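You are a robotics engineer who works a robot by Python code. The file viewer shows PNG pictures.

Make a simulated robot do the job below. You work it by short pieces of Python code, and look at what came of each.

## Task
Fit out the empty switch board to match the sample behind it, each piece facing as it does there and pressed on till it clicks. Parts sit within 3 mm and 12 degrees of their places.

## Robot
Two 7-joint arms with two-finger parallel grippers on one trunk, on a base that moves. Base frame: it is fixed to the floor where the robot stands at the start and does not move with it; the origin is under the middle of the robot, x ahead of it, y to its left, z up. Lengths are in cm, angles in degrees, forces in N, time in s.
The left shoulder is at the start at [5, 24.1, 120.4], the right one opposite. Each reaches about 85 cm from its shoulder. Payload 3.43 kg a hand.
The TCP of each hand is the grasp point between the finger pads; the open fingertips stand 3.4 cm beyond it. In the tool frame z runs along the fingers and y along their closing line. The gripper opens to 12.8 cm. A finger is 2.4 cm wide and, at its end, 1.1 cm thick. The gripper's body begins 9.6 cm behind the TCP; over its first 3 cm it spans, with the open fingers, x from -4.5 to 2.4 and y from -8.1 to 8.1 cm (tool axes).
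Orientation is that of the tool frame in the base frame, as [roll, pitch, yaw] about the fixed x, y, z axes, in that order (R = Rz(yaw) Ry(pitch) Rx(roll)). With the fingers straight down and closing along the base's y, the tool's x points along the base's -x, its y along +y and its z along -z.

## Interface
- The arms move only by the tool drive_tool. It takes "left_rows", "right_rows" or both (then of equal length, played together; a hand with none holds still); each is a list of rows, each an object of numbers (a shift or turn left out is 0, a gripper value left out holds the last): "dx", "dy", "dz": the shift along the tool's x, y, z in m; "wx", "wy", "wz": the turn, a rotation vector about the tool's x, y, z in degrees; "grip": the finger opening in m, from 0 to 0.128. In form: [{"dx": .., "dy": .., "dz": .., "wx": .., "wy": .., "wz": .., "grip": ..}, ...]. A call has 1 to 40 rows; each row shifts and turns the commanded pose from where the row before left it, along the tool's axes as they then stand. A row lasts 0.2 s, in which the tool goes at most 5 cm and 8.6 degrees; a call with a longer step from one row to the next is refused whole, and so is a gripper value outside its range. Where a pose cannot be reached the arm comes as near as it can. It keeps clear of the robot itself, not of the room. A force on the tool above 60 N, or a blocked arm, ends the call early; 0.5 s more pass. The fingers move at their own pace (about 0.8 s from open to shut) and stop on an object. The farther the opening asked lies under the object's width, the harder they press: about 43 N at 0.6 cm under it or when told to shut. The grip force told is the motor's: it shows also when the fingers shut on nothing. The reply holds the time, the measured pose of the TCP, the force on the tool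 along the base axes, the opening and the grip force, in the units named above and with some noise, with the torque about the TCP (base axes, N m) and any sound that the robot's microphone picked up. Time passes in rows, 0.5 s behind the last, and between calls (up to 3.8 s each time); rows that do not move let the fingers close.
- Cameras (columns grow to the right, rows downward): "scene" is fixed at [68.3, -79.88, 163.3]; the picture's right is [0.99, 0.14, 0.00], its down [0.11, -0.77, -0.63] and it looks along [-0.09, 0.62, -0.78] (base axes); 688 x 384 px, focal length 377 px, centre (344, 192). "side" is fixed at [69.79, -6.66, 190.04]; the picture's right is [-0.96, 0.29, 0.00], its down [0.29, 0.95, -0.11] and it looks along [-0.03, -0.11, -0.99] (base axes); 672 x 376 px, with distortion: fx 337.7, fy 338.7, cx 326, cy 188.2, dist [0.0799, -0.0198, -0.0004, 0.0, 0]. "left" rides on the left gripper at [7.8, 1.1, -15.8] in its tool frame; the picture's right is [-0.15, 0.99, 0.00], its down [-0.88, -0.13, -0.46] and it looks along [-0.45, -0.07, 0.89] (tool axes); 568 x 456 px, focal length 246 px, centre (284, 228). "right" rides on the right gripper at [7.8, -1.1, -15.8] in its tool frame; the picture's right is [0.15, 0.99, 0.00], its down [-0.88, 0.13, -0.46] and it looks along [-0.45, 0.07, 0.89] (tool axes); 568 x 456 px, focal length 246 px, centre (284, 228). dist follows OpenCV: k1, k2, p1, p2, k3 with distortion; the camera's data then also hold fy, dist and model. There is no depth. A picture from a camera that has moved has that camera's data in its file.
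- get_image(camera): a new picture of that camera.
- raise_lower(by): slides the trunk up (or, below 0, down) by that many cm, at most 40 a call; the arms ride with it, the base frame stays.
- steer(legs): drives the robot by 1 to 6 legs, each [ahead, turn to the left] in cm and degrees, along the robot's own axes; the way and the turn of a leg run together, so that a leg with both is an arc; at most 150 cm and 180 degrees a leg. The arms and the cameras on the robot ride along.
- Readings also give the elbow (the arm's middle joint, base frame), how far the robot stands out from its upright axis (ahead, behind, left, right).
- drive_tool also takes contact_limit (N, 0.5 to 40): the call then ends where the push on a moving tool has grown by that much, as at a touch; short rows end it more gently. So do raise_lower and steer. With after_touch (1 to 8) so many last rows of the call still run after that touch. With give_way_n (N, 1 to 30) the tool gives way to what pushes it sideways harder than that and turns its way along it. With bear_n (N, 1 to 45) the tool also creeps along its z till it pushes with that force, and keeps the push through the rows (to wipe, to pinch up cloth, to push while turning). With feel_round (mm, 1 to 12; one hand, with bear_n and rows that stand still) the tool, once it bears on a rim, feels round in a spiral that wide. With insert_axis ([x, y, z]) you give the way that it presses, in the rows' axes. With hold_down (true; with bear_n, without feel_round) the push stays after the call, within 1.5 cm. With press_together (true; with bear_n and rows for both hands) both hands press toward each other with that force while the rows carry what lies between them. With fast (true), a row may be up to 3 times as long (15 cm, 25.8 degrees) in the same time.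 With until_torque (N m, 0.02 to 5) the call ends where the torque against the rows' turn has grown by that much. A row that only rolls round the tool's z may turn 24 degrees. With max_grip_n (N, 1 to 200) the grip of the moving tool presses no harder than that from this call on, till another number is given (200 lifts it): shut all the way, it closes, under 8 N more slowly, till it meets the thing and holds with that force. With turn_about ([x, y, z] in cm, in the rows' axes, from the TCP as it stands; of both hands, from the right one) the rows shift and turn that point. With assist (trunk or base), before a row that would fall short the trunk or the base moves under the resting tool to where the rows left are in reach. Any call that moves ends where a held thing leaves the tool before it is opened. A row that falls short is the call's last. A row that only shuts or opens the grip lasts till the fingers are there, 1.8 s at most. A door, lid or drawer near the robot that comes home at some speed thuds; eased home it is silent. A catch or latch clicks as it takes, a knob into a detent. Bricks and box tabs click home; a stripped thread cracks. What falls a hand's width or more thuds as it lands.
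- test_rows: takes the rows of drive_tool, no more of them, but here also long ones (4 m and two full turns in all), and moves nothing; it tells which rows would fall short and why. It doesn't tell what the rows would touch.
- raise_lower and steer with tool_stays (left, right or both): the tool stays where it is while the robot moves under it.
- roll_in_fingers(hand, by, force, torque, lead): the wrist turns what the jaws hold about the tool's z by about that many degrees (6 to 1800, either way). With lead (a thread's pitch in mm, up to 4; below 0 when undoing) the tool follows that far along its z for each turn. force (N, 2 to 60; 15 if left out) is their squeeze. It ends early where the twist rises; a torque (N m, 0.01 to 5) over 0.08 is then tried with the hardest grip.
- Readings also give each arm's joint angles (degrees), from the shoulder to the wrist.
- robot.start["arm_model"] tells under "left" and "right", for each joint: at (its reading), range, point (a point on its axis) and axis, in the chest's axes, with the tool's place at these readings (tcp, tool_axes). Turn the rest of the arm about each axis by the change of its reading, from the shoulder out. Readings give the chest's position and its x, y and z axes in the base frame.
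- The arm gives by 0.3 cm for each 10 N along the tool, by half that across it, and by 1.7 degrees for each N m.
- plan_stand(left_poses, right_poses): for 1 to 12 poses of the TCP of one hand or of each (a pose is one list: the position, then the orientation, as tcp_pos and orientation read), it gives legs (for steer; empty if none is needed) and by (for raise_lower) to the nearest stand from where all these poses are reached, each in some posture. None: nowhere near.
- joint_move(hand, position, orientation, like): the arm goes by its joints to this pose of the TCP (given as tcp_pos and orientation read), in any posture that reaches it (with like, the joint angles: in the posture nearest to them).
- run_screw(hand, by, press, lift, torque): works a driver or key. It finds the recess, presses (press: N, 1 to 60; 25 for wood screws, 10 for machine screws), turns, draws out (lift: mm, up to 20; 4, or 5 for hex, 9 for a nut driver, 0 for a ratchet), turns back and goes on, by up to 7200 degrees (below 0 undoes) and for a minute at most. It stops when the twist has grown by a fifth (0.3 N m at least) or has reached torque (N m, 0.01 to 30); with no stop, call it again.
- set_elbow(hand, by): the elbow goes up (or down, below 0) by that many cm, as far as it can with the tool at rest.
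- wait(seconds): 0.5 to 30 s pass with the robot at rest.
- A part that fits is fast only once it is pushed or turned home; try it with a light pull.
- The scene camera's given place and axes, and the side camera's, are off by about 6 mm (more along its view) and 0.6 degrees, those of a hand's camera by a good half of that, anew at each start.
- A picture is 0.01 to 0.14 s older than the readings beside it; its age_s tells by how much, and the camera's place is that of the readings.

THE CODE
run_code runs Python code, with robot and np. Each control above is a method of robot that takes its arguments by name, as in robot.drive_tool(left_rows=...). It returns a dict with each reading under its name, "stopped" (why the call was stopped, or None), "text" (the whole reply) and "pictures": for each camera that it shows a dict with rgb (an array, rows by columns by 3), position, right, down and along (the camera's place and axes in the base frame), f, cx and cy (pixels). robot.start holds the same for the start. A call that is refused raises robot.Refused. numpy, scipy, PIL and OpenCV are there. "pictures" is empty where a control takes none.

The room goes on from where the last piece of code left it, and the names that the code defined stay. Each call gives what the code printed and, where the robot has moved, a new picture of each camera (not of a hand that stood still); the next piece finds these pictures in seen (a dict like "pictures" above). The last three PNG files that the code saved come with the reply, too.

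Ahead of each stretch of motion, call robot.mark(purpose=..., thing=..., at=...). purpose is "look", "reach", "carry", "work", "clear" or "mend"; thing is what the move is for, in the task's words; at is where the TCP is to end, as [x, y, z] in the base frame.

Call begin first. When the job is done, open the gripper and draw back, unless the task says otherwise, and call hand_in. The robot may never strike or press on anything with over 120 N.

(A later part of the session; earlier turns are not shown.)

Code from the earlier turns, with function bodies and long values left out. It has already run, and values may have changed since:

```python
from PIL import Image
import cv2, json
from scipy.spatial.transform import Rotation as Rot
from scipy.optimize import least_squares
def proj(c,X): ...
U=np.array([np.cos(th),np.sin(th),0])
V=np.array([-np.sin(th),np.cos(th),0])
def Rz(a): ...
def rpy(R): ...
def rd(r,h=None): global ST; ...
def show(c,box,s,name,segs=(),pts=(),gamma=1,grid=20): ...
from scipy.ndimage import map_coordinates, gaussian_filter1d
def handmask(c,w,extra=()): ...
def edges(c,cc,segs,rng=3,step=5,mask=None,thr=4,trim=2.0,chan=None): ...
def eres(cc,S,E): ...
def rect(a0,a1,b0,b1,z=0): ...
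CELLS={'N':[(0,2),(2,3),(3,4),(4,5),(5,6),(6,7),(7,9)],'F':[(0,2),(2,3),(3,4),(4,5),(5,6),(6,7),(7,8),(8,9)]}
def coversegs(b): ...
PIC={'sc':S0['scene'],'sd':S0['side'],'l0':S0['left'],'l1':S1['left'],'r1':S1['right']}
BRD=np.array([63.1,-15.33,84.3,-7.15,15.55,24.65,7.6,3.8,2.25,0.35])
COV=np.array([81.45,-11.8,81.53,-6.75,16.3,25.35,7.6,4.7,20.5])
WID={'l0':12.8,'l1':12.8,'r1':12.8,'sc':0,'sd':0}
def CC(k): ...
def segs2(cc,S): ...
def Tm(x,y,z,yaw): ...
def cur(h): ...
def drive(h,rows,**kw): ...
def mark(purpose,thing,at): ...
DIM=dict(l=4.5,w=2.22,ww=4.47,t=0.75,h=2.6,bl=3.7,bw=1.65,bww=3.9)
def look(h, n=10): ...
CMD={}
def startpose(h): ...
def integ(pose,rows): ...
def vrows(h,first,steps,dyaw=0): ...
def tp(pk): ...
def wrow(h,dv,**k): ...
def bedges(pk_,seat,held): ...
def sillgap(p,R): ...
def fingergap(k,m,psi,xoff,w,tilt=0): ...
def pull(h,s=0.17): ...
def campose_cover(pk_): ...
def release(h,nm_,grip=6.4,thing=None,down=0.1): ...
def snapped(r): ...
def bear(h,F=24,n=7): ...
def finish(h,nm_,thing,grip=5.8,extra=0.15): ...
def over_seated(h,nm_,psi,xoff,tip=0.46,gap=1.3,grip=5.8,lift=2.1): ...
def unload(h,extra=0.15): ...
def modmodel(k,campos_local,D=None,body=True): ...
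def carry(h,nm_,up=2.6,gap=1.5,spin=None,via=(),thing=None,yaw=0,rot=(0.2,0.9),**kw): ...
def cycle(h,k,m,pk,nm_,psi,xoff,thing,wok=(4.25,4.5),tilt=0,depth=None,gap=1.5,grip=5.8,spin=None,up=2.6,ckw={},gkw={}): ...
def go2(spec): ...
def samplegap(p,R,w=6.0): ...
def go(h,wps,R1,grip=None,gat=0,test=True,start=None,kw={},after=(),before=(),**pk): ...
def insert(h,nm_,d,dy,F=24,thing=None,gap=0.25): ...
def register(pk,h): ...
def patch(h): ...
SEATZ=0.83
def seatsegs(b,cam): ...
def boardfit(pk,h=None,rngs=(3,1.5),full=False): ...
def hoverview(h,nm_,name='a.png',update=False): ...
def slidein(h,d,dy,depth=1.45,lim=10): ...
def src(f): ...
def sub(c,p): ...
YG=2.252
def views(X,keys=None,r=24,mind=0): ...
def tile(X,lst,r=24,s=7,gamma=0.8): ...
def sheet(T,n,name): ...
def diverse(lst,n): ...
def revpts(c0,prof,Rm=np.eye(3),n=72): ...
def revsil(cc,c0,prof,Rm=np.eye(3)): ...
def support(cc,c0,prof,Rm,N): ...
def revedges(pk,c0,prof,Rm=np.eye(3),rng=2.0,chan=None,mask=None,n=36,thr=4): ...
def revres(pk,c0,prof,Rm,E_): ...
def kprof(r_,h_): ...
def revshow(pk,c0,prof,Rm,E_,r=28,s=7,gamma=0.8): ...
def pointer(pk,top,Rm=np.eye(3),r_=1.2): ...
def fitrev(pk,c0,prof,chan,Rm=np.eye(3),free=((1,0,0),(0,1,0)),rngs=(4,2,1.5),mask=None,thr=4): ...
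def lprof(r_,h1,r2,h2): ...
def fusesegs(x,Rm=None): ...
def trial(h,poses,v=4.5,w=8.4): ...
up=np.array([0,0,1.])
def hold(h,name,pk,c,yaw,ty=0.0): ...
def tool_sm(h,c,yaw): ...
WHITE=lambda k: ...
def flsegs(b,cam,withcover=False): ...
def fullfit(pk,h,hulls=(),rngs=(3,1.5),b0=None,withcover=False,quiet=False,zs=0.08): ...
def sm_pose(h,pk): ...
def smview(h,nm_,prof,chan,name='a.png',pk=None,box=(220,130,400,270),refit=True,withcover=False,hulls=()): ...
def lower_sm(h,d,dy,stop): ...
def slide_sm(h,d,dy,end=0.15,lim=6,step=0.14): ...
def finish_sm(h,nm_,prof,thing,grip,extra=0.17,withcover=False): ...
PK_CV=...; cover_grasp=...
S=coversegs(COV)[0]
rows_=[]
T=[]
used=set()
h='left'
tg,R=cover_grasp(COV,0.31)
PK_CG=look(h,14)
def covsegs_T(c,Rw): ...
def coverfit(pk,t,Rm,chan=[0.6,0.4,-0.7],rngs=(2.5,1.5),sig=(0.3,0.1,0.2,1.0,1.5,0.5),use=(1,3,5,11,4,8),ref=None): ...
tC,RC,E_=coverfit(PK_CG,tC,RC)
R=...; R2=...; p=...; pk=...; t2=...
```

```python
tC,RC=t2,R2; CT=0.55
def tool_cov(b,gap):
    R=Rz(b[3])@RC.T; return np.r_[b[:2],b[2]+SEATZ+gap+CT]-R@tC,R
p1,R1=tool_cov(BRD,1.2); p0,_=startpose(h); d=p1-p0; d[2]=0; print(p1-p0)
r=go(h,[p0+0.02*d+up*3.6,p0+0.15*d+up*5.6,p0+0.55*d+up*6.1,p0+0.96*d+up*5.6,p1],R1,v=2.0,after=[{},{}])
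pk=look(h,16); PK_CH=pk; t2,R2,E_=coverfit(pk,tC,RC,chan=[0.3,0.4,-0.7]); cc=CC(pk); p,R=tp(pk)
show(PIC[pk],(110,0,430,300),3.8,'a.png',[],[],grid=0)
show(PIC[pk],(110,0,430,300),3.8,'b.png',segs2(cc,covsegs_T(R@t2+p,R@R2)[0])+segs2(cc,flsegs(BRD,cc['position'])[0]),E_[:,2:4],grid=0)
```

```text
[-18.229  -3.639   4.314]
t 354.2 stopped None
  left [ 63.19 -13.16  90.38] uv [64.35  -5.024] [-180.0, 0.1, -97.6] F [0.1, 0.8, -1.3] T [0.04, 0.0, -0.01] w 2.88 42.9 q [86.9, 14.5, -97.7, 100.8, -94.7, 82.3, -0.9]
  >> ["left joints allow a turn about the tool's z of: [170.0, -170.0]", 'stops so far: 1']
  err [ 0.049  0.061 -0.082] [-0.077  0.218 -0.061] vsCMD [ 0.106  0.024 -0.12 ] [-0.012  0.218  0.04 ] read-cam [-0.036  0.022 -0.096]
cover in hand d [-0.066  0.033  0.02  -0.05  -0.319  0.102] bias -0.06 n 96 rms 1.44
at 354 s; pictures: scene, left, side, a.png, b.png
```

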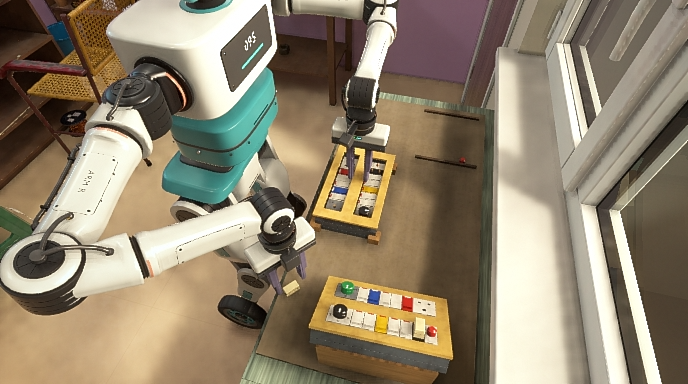

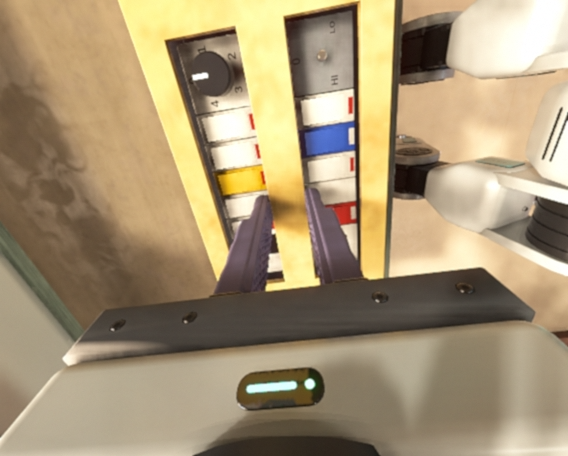

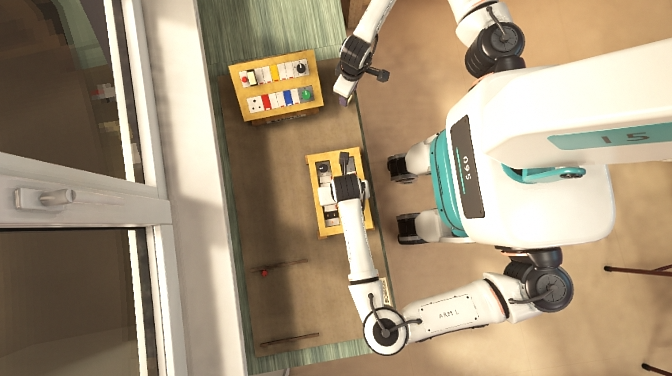

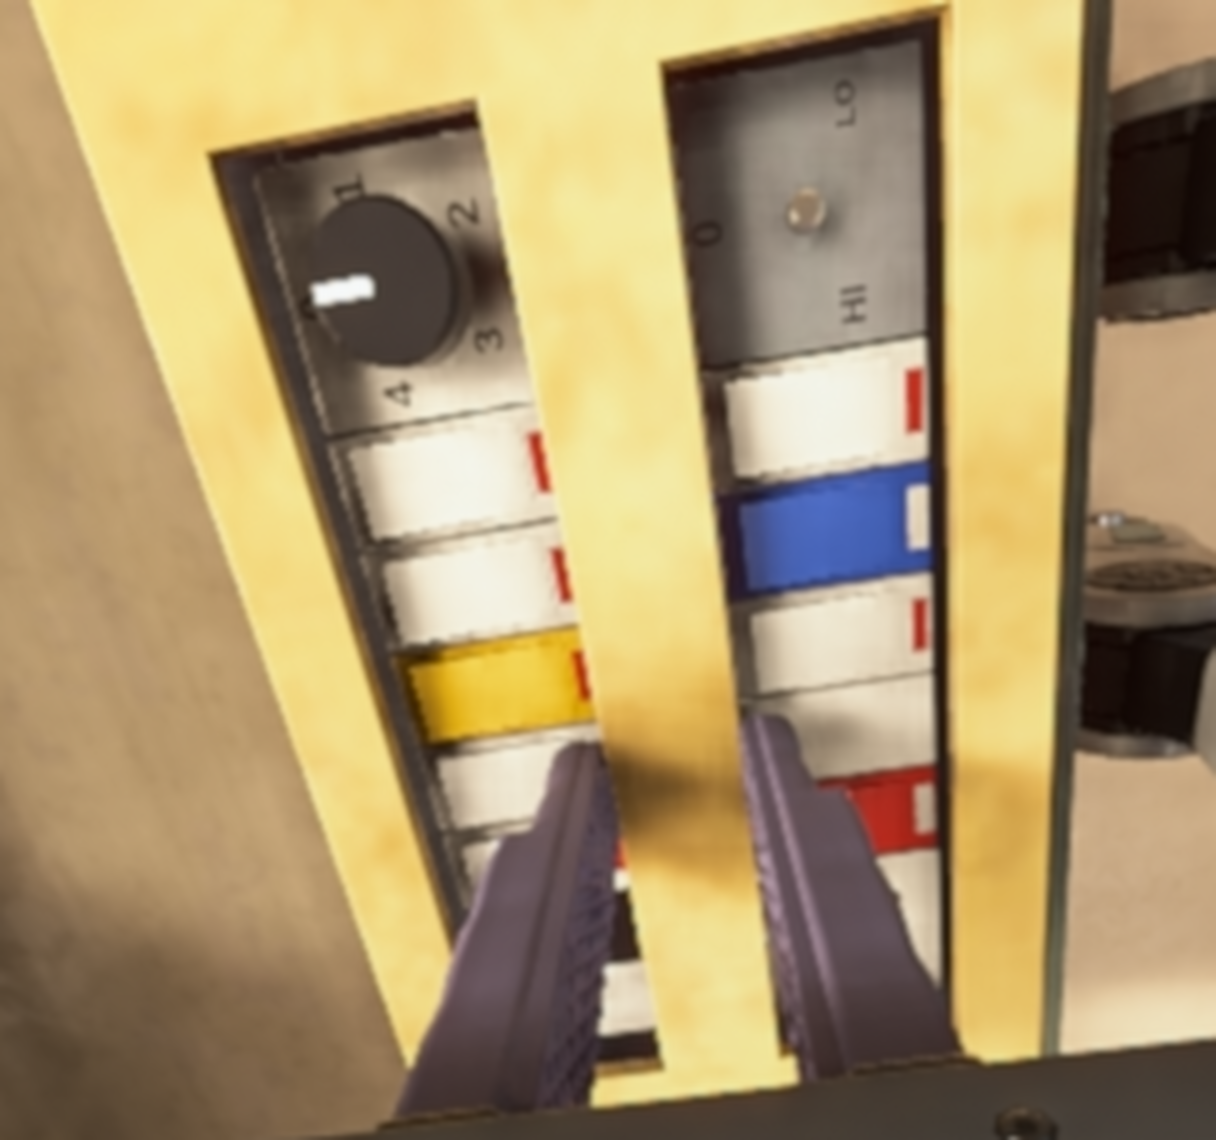

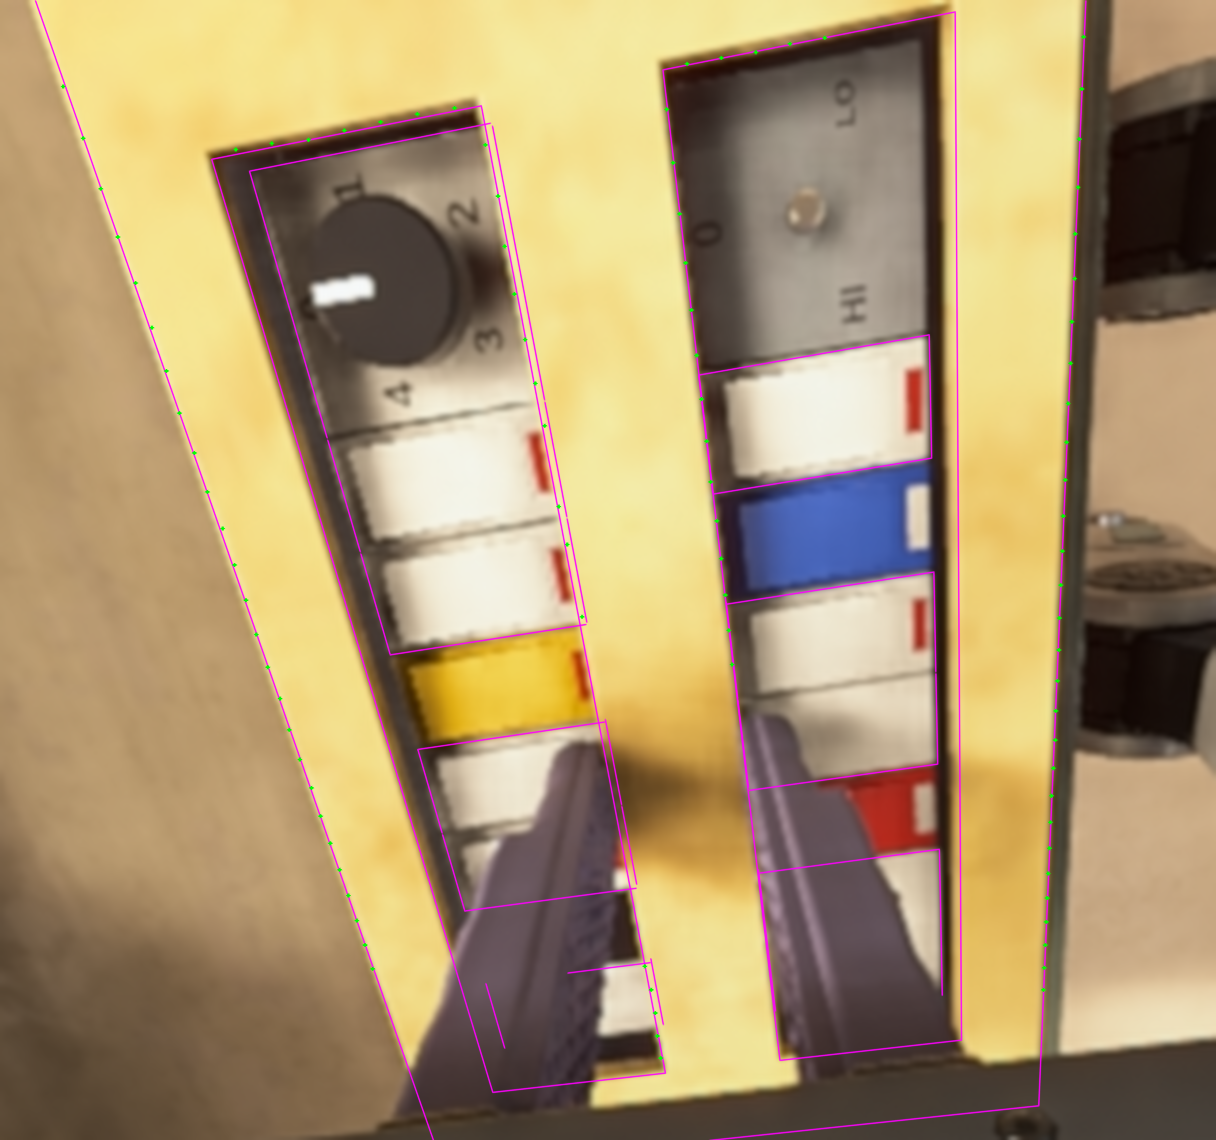

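```python
def rowsegs(b):
    S=[];tag=[]; Lh=4.5*b[8]-0.016
    for sg,row in ((-1,'N'),(1,'F')):
        R_=np.array(rect(sg*b[6]/2-2.25,sg*b[6]/2+2.25,-Lh,Lh),float)
        for j in (0,2,3 if sg<0 else 1): S.append(R_[j]); tag.append(row+('e0' if j==0 else 'e2' if j==2 else 'out'))
    for nm_,j in (('N2',0),('N2',2),('N4',0),('N5',2),('N7',0),('F3',2),('F5',0),('F8',0)):
        w=DIM['ww'] if nm_=='N7' else DIM['w']; k0,k1=CELLS[nm_[0]][int(nm_[1])-1]
        s=np.array(rect(-2.0,0.6 if nm_!='F8' else 2,-w/2,w/2),float)[j]+[(1 if nm_[0]=='F' else -1)*b[6]/2,((k0+k1)/2-4.5)*b[8],0]
        S.append(s); tag.append(nm_+'s%d'%j)
    return np.array(S)@Rz(b[3]).T+[b[0],b[1],b[2]+SEATZ],tag
def rowfit(pk,t,Rm,b0=None,rngs=(2,1.2),verbose=True,zs=0.08):
    b=(BRD if b0 is None else b0).copy(); bp=b.copy(); cc=CC(pk); p,R=tp(pk); CS=covsegs_T(R@t+p,R@Rm)[0]
    m=handmask(PIC[pk],WID[pk]); bar=np.vstack([CS[5],CS[11]]); m2=np.zeros_like(m); cv2.fillConvexPoly(m2,cv2.convexHull(proj(cc,bar).astype(np.int32)),1); m=m|cv2.dilate(m2,np.ones((7,7),np.uint8))
    for rng in rngs:
        S,tag=rowsegs(b); E_=edges(PIC[pk],cc,(S,[-1]*len(S)),rng=rng,mask=m,step=7,thr=3,chan=[0.2,0.3,0.5]); i=E_[:,0].astype(int)
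        sg=np.array([0.5 if g_=='Fout' else 0.3 for g_ in tag])[i]; wb=np.clip(E_[:,6]/50,0,1.2)
        s=least_squares(lambda x:np.r_[(eres(cc,rowsegs(np.r_[x[:4],b[4:]])[0],E_)+x[4]*wb)/sg,(x[:4]-bp[:4])/[.3,.3,zs,.5],x[4]/0.25],np.r_[b[:4],0],loss='soft_l1'); b[:4]=s.x[:4]
    e=eres(cc,rowsegs(b)[0],E_)
    if verbose:
        print('rows d',(b[:4]-BRD[:4]).round(3),'bias',s.x[4].round(2),'rms',round(float(np.sqrt(np.mean(s.fun**2))),2))
        print('  ',{tag[j]:(int((i==j).sum()),round(float(e[i==j].mean()),2),round(float(e[i==j].std()),2)) for j in set(i)})
    return b,E_
def covoff(pk,t,Rm,b):
    p,R=tp(pk); c=R@t+p; Rw=R@Rm; bot=c-CT*Rw[:,2]; d=np.r_[b[:2],b[2]+SEATZ]-bot; dy=b[3]-np.degrees(np.arctan2(Rw[1,0],Rw[0,0]))
    print('cover to rows du,dv,dz',np.array([d@U,d@V,d[2]]),'dyaw',round(dy,2),'tilt',np.degrees(np.array([Rw[:,2]@U,Rw[:,2]@V]))); return d,dy
pk=PK_CH
for ch_ in ([0.6,0.4,-0.7],[0.5,0.5,0],[0.5,0.5,-0.3]):
    t2,R2,E_=coverfit(pk,tC,RC,chan=ch_,use=(1,3,5,11,4,8))
    e=eres(cc,covsegs_T(R@tC+p,R@RC)[0],E_); print({int(j):(round(float(e[E_[:,0]==j].mean()),2),round(float(e[E_[:,0]==j].std()),2)) for j in set(E_[:,0])})
b,E2=rowfit(pk,tC,RC); d,dy=covoff(pk,tC,RC,b)
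show(PIC[pk],(150,0,400,290),4.5,'b.png',segs2(cc,covsegs_T(R@tC+p,R@RC)[0])+segs2(cc,rowsegs(b)[0]),E2[:,2:4],grid=0,gamma=0.7)
```

```text
cover in hand d [ 0.008  0.013  0.039  0.097 -0.054 -0.014] bias 0.18 n 96 rms 0.73
{1: (0.14, 0.08), 3: (-0.09, 0.09), 4: (-0.17, 0.01), 5: (0.34, 0.09), 8: (-0.21, 0.11), 11: (-0.01, 0.31)}
cover in hand d [ 0.027  0.001  0.049  0.067 -0.043 -0.017] bias 0.23 n 99 rms 0.37
{1: (0.02, 0.04), 3: (0.04, 0.1), 4: (-0.55, 0.06), 5: (0.22, 0.1), 8: (-0.49, 0.09), 11: (0.14, 0.11)}
cover in hand d [ 0.024  0.004  0.046  0.077 -0.044 -0.018] bias 0.22 n 99 rms 0.41
{1: (0.04, 0.04), 3: (0.01, 0.09), 4: (-0.48, 0.05), 5: (0.25, 0.1), 8: (-0.44, 0.09), 11: (0.1, 0.14)}
rows d [ 0.045 -0.012 -0.009 -0.09 ] bias -0.13 rms 0.77
   {'Ne0': (8, 0.1, 0.29), 'Nout': (27, 0.04, 0.22), 'Fe0': (7, 0.14, 0.12), 'Fout': (21, -0.19, 0.24), 'N2s0': (4, 0.29, 0.09), 'N2s2': (4, 0.36, 0.07), 'N4s0': (4, -0.13, 0.05), 'N5s2': (1, 0.49, 0.0), 'F3s2': (2, 0.56, 0.03), 'F5s0': (1, 0.27, 0.0)}
cover to rows du,dv,dz [ 0.02  -0.066 -1.131] dyaw -0.03 tilt [0.207 0.104]
at 354 s; pictures: b.png
```

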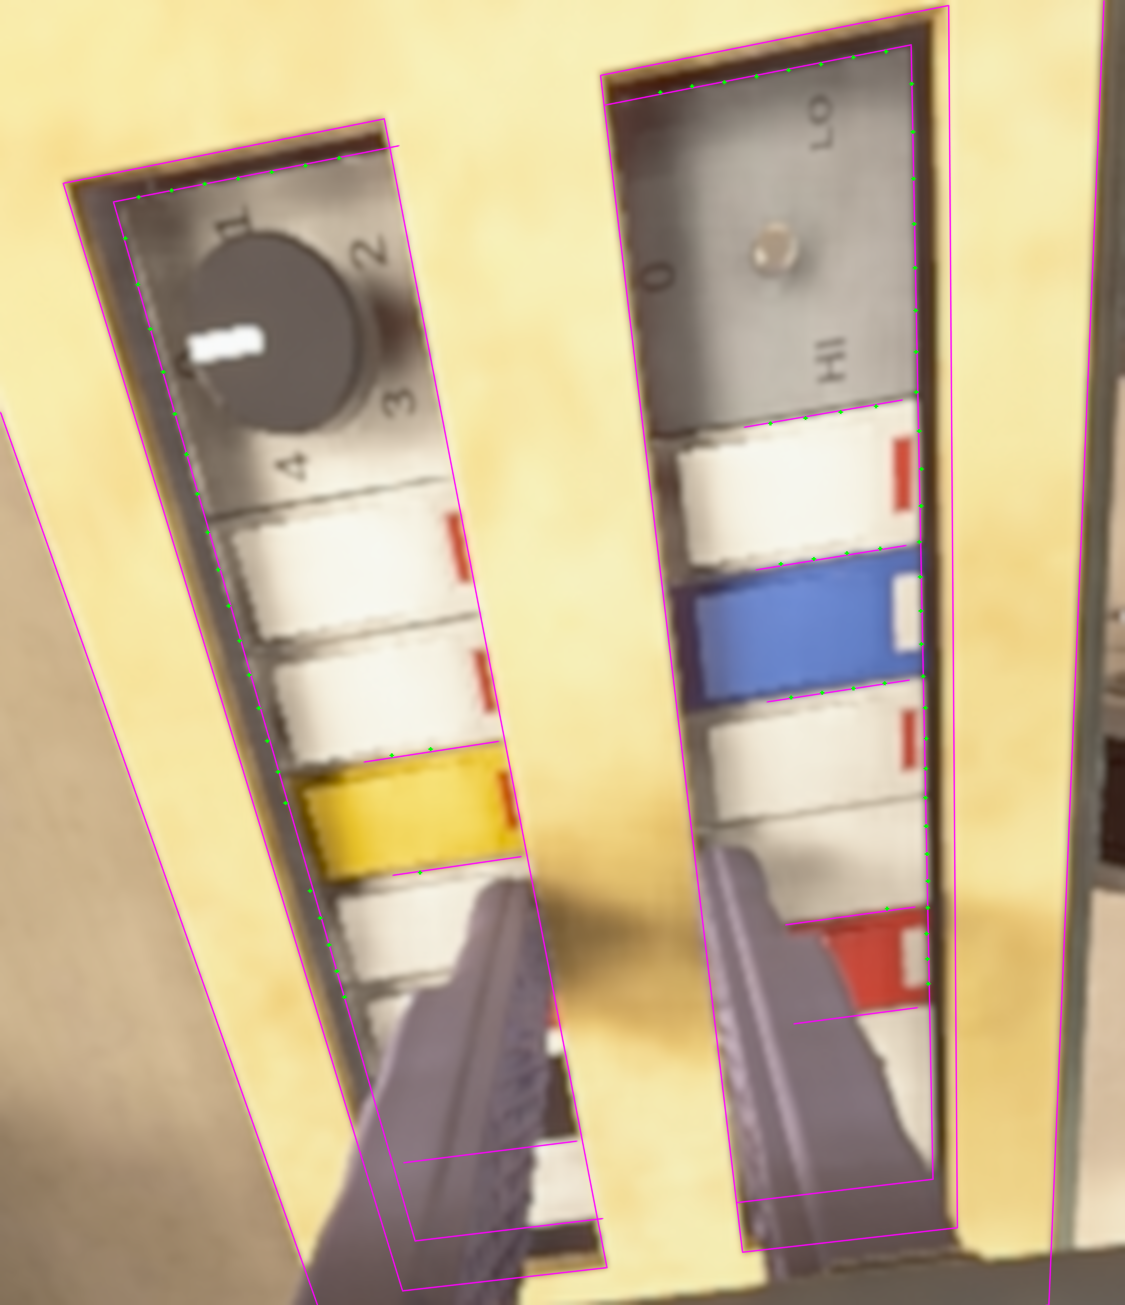

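```python
mark('work','cover plate',cur(h)[0]+d-up*0.25)
lower_sm(h,d,0,0.2)
def covview(name='b.png',zs=0.08):
    pk=look(h,16); t2,R2,E_=coverfit(pk,tC,RC,chan=[0.5,0.5,-0.3]); b,E2=rowfit(pk,tC,RC,zs=zs); d,dy=covoff(pk,tC,RC,b); cc=CC(pk); p,R=tp(pk)
    a1=show(PIC[pk],(150,0,390,290),3.6,None,segs2(cc,covsegs_T(R@tC+p,R@RC)[0])+segs2(cc,rowsegs(b)[0]),E2[:,2:4],grid=0,gamma=0.7)
    a2=show(PIC[pk],(150,0,390,290),3.6,None,grid=0,gamma=0.7); Image.fromarray(np.hstack([a1,a2])).save(name)
    return pk,b,d,dy
pk,b,d,dy=covview()
```

```text
t 354.9 stopped None
  left [ 63.15 -13.26  89.52] uv [64.323 -5.128] [-180.0, 0.1, -97.6] F [0.5, -0.2, -1.5] T [0.01, 0.0, 0.02] w 2.88 43.0 q [86.0, 14.2, -98.4, 100.3, -95.5, 81.6, -0.9]
  >> ["left joints allow a turn about the tool's z of: [170.0, -170.0]", 'stops so far: 1']
cover in hand d [ 0.004  0.016 -0.005  0.229 -0.112 -0.025] bias -0.05 n 99 rms 1.24
rows d [ 0.022  0.063  0.022 -0.055] bias -0.25 rms 0.45
   {'Ne0': (7, 0.17, 0.08), 'Nout': (28, 0.23, 0.15), 'Fe0': (8, 0.3, 0.07), 'Fout': (21, 0.01, 0.17), 'N2s0': (4, 0.31, 0.11), 'N2s2': (4, 0.32, 0.08), 'N4s0': (4, 0.08, 0.1), 'N5s2': (1, 0.17, 0.0), 'F3s2': (2, 0.49, 0.07), 'F5s0': (1, 0.5, 0.0)}
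cover to rows du,dv,dz [ 0.016  0.001 -0.309] dyaw 0.02 tilt [0.277 0.001]
at 355 s; pictures: scene, left, side, b.png
```

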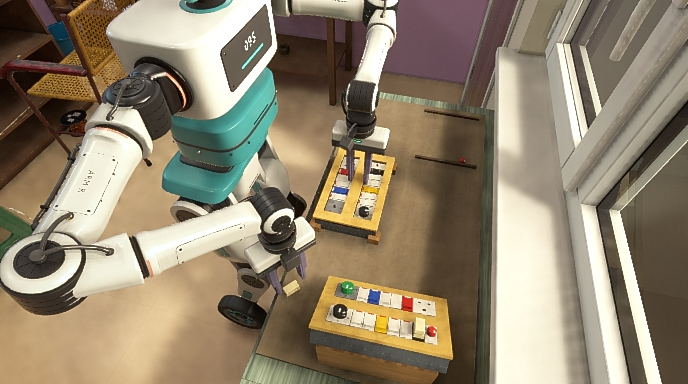

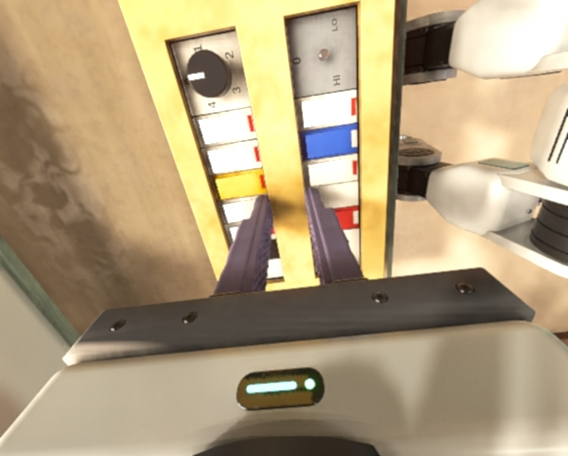

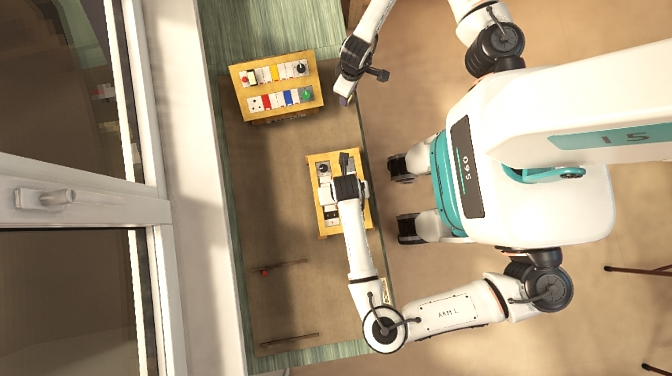

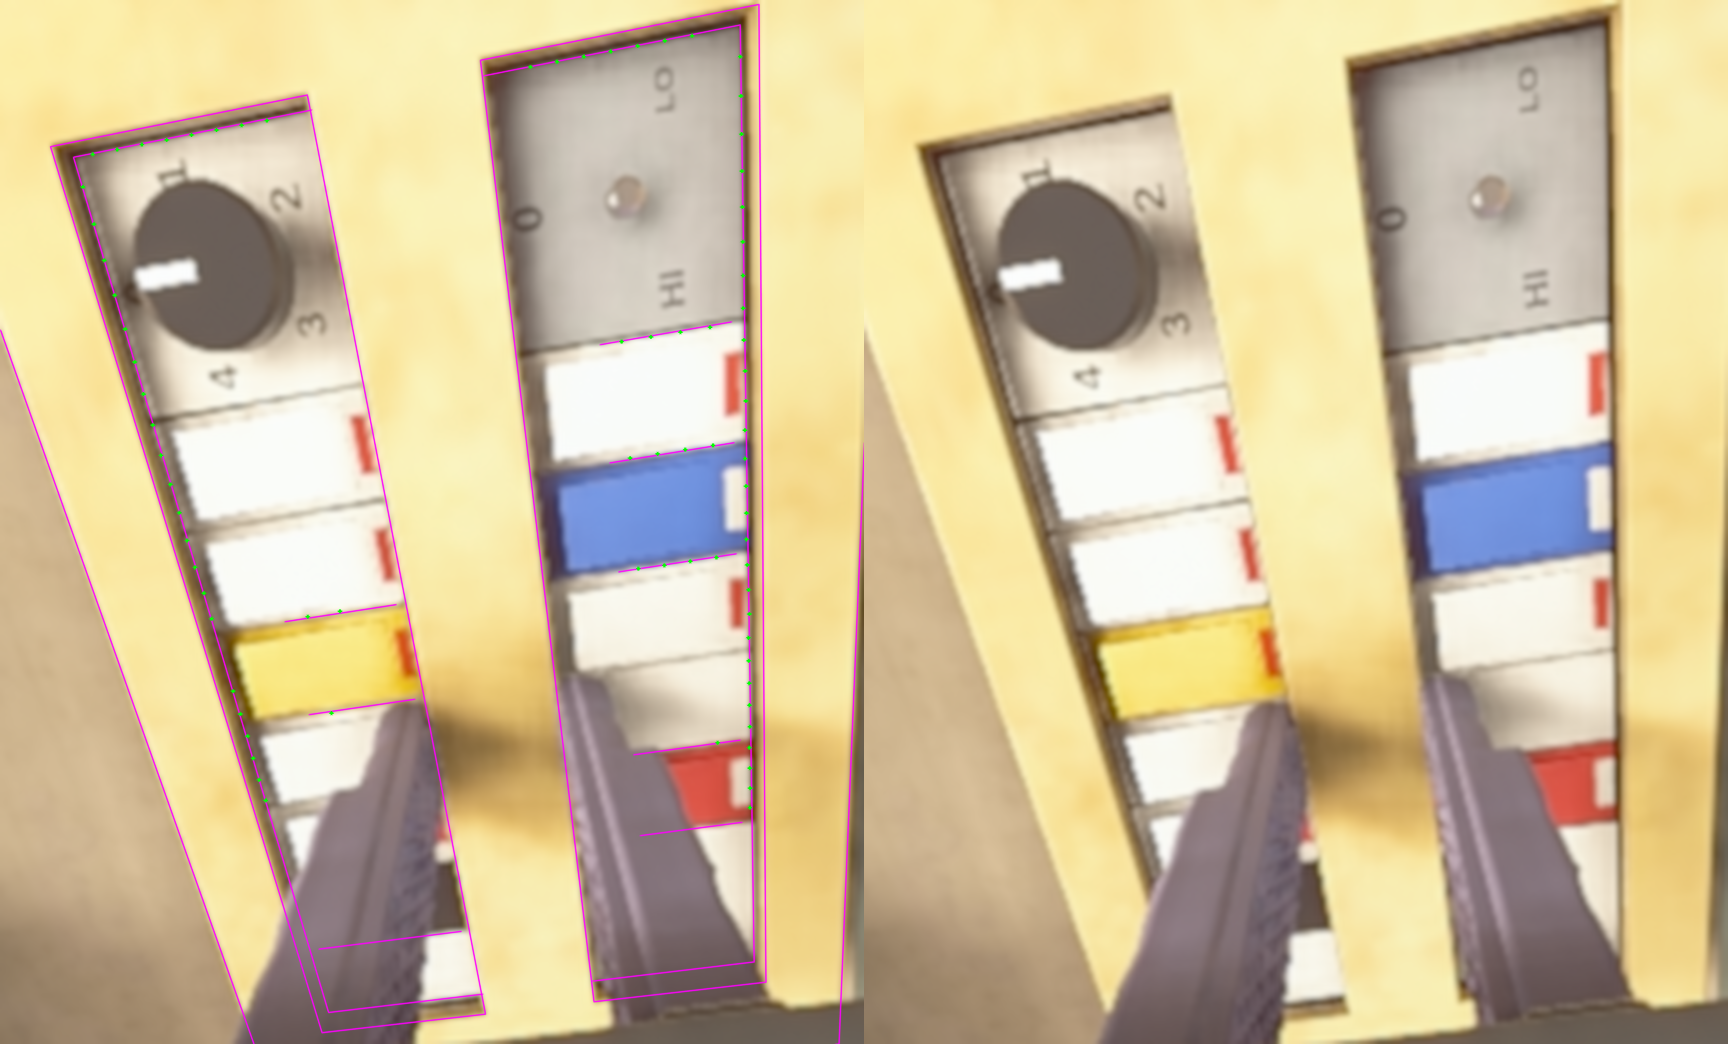

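```python
r=drive(h,vrows(h,[d[0],d[1],-0.1],[0.1,0.08,0.08,0.07,0.07]),contact_limit=4); CMD[h]=cur(h)
pk,b,d,dy=covview(zs=0.2)
```

```text
t 356.3 stopped None
  left [ 63.23 -13.31  89.08] uv [64.409 -5.168] [-179.7, 0.2, -97.6] F [-0.6, 0.7, 2.6] T [0.07, -0.08, 0.04] w 2.88 42.8 q [85.7, 14.0, -98.7, 100.1, -96.1, 81.3, -0.8]
  >> ["left joints allow a turn about the tool's z of: [170.0, -170.0]", 'stops so far: 1']
cover in hand d [-0.029  0.02  -0.081  0.238 -0.217 -0.026] bias -0.44 n 100 rms 0.77
rows d [ 0.056  0.023 -0.023 -0.044] bias -0.26 rms 0.56
   {'Ne0': (7, 0.16, 0.08), 'Nout': (29, 0.21, 0.21), 'Fe0': (8, 0.29, 0.07), 'Fout': (24, 0.28, 0.16), 'N2s0': (4, 0.45, 0.12), 'N2s2': (4, 0.2, 0.05), 'N4s0': (4, 0.27, 0.06), 'N5s2': (1, -0.05, 0.0), 'F3s2': (3, 0.29, 0.05), 'F5s0': (1, 0.53, 0.0)}
cover to rows du,dv,dz [0.032 0.057 0.036] dyaw -0.03 tilt [0.136 0.029]
at 356 s; pictures: scene, left, side, b.png
```

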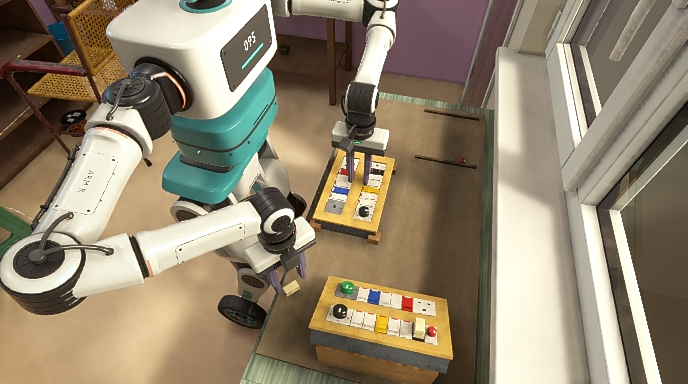

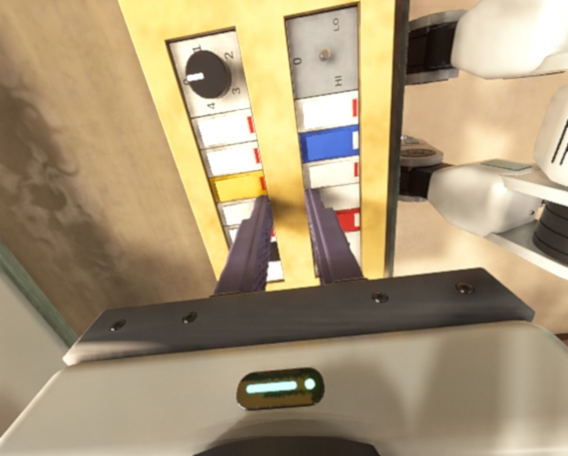

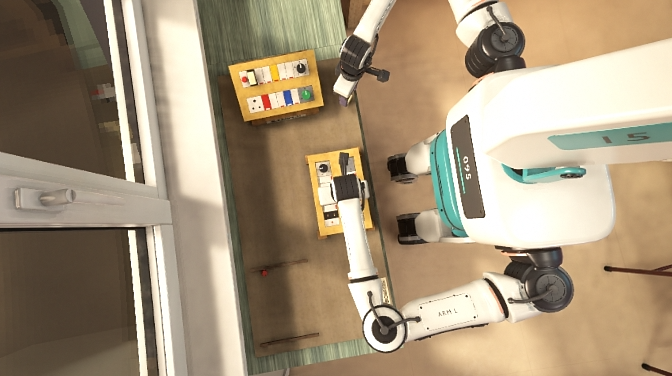

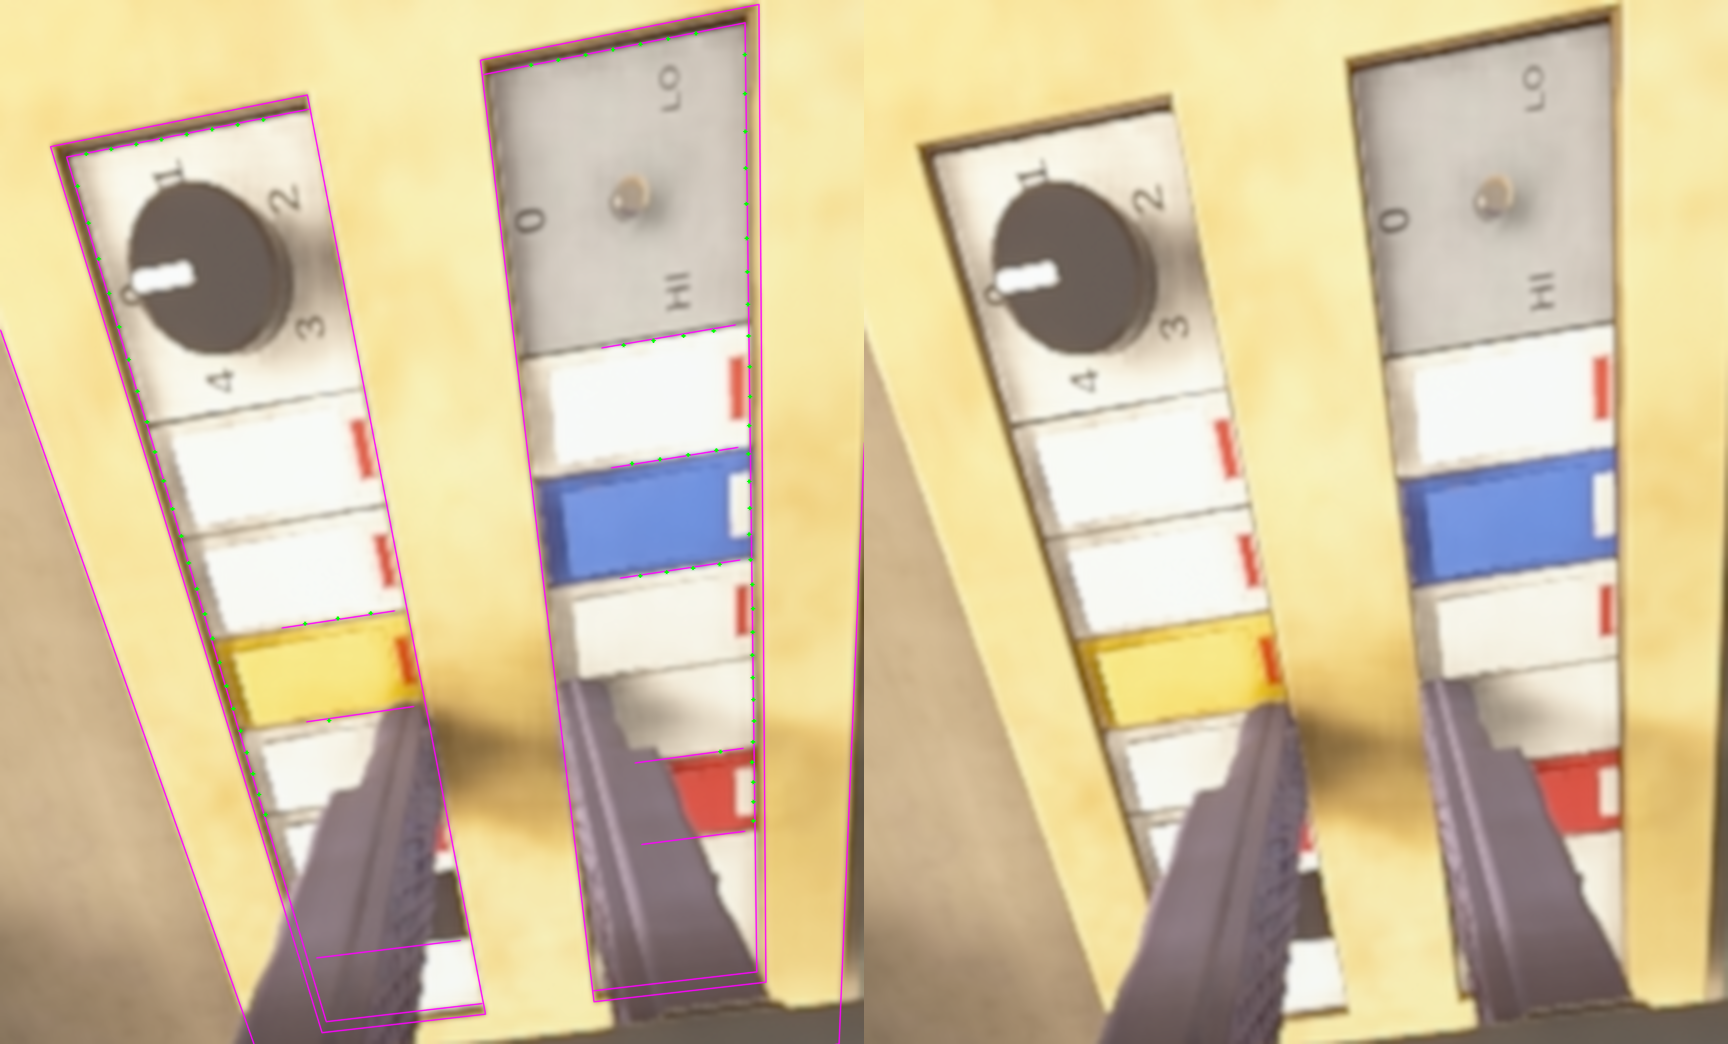

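```python
r=drive(h,[wrow(h,0.015*U+0.04*V+0.08*up),{},{}]); CMD[h]=cur(h); print(r['left_mean force'])
pk,b,d,dy=covview(zs=0.2)
if abs(d@U)<0.06 and abs(d@V)<0.06:
    r=drive(h,[{'grip':0.036},{},{}]); CMD[h]=cur(h); print(r.get('left_mean force'))
    pk2=look(h,16); t2,R2,E_=coverfit(pk2,tC+[0,0,0.5],RC,chan=[0.5,0.5,-0.3],rngs=(4,2.5,1.5),sig=(0.3,0.2,0.6,3,3,0.5)); b,E2=rowfit(pk2,t2,R2,zs=0.1); covoff(pk2,t2,R2,b)
    show(PIC[pk2],(150,0,390,290),4,'a.png',grid=0,gamma=0.7)
```

```text
t 357.0 stopped None
  left [ 63.23 -13.31  89.07] uv [64.409 -5.168] [-179.7, 0.2, -97.6] F [-1.0, 0.3, 2.8] T [0.04, -0.13, 0.02] w 2.88 42.7 q [85.7, 14.0, -98.7, 100.1, -96.1, 81.2, -0.8]
  >> ["left joints allow a turn about the tool's z of: [170.0, -170.0]", 'stops so far: 1']
[-0.46, 0.6, 2.49]
cover in hand d [-0.028  0.02  -0.078  0.252 -0.208 -0.025] bias -0.42 n 100 rms 0.76
rows d [ 0.05   0.017 -0.016 -0.048] bias -0.27 rms 0.56
   {'Ne0': (8, 0.16, 0.1), 'Nout': (29, 0.22, 0.21), 'Fe0': (8, 0.32, 0.07), 'Fout': (24, 0.29, 0.17), 'N2s0': (4, 0.44, 0.12), 'N2s2': (4, 0.2, 0.05), 'N4s0': (4, 0.3, 0.06), 'N5s2': (1, -0.1, 0.0), 'F3s2': (3, 0.3, 0.05), 'F5s0': (1, 0.48, 0.0)}
cover to rows du,dv,dz [0.032 0.057 0.044] dyaw -0.04 tilt [0.089 0.041]
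t 358.2 stopped None
  left [ 63.22 -13.3   89.1 ] uv [64.398 -5.159] [-179.7, 0.2, -97.6] F [-2.4, 1.6, 3.4] T [0.03, -0.03, -0.01] w 3.54 0.1 q [85.7, 14.1, -98.7, 100.2, -96.1, 81.3, -0.8]
  >> ["left joints allow a turn about the tool's z of: [170.0, -170.0]", 'stops so far: 1']
[-2.07, 0.64, 2.98]
cover in hand d [-0.042  0.006 -0.078 -0.219 -0.276 -0.144] bias -0.67 n 102 rms 0.9
rows d [ 0.05   0.012 -0.051 -0.011] bias -0.26 rms 0.61
   {'Ne0': (7, 0.17, 0.04), 'Nout': (27, 0.22, 0.27), 'Fe0': (8, 0.28, 0.07), 'Fout': (23, 0.25, 0.23), 'N2s0': (4, 0.42, 0.09), 'N2s2': (4, 0.16, 0.04), 'N4s0': (4, 0.35, 0.07), 'F3s2': (3, 0.23, 0.04)}
cover to rows du,dv,dz [ 0.047 -0.003  0.41 ] dyaw -0.12 tilt [ 0.305 -0.239]
at 358 s; pictures: scene, left, side, b.png, a.png
```

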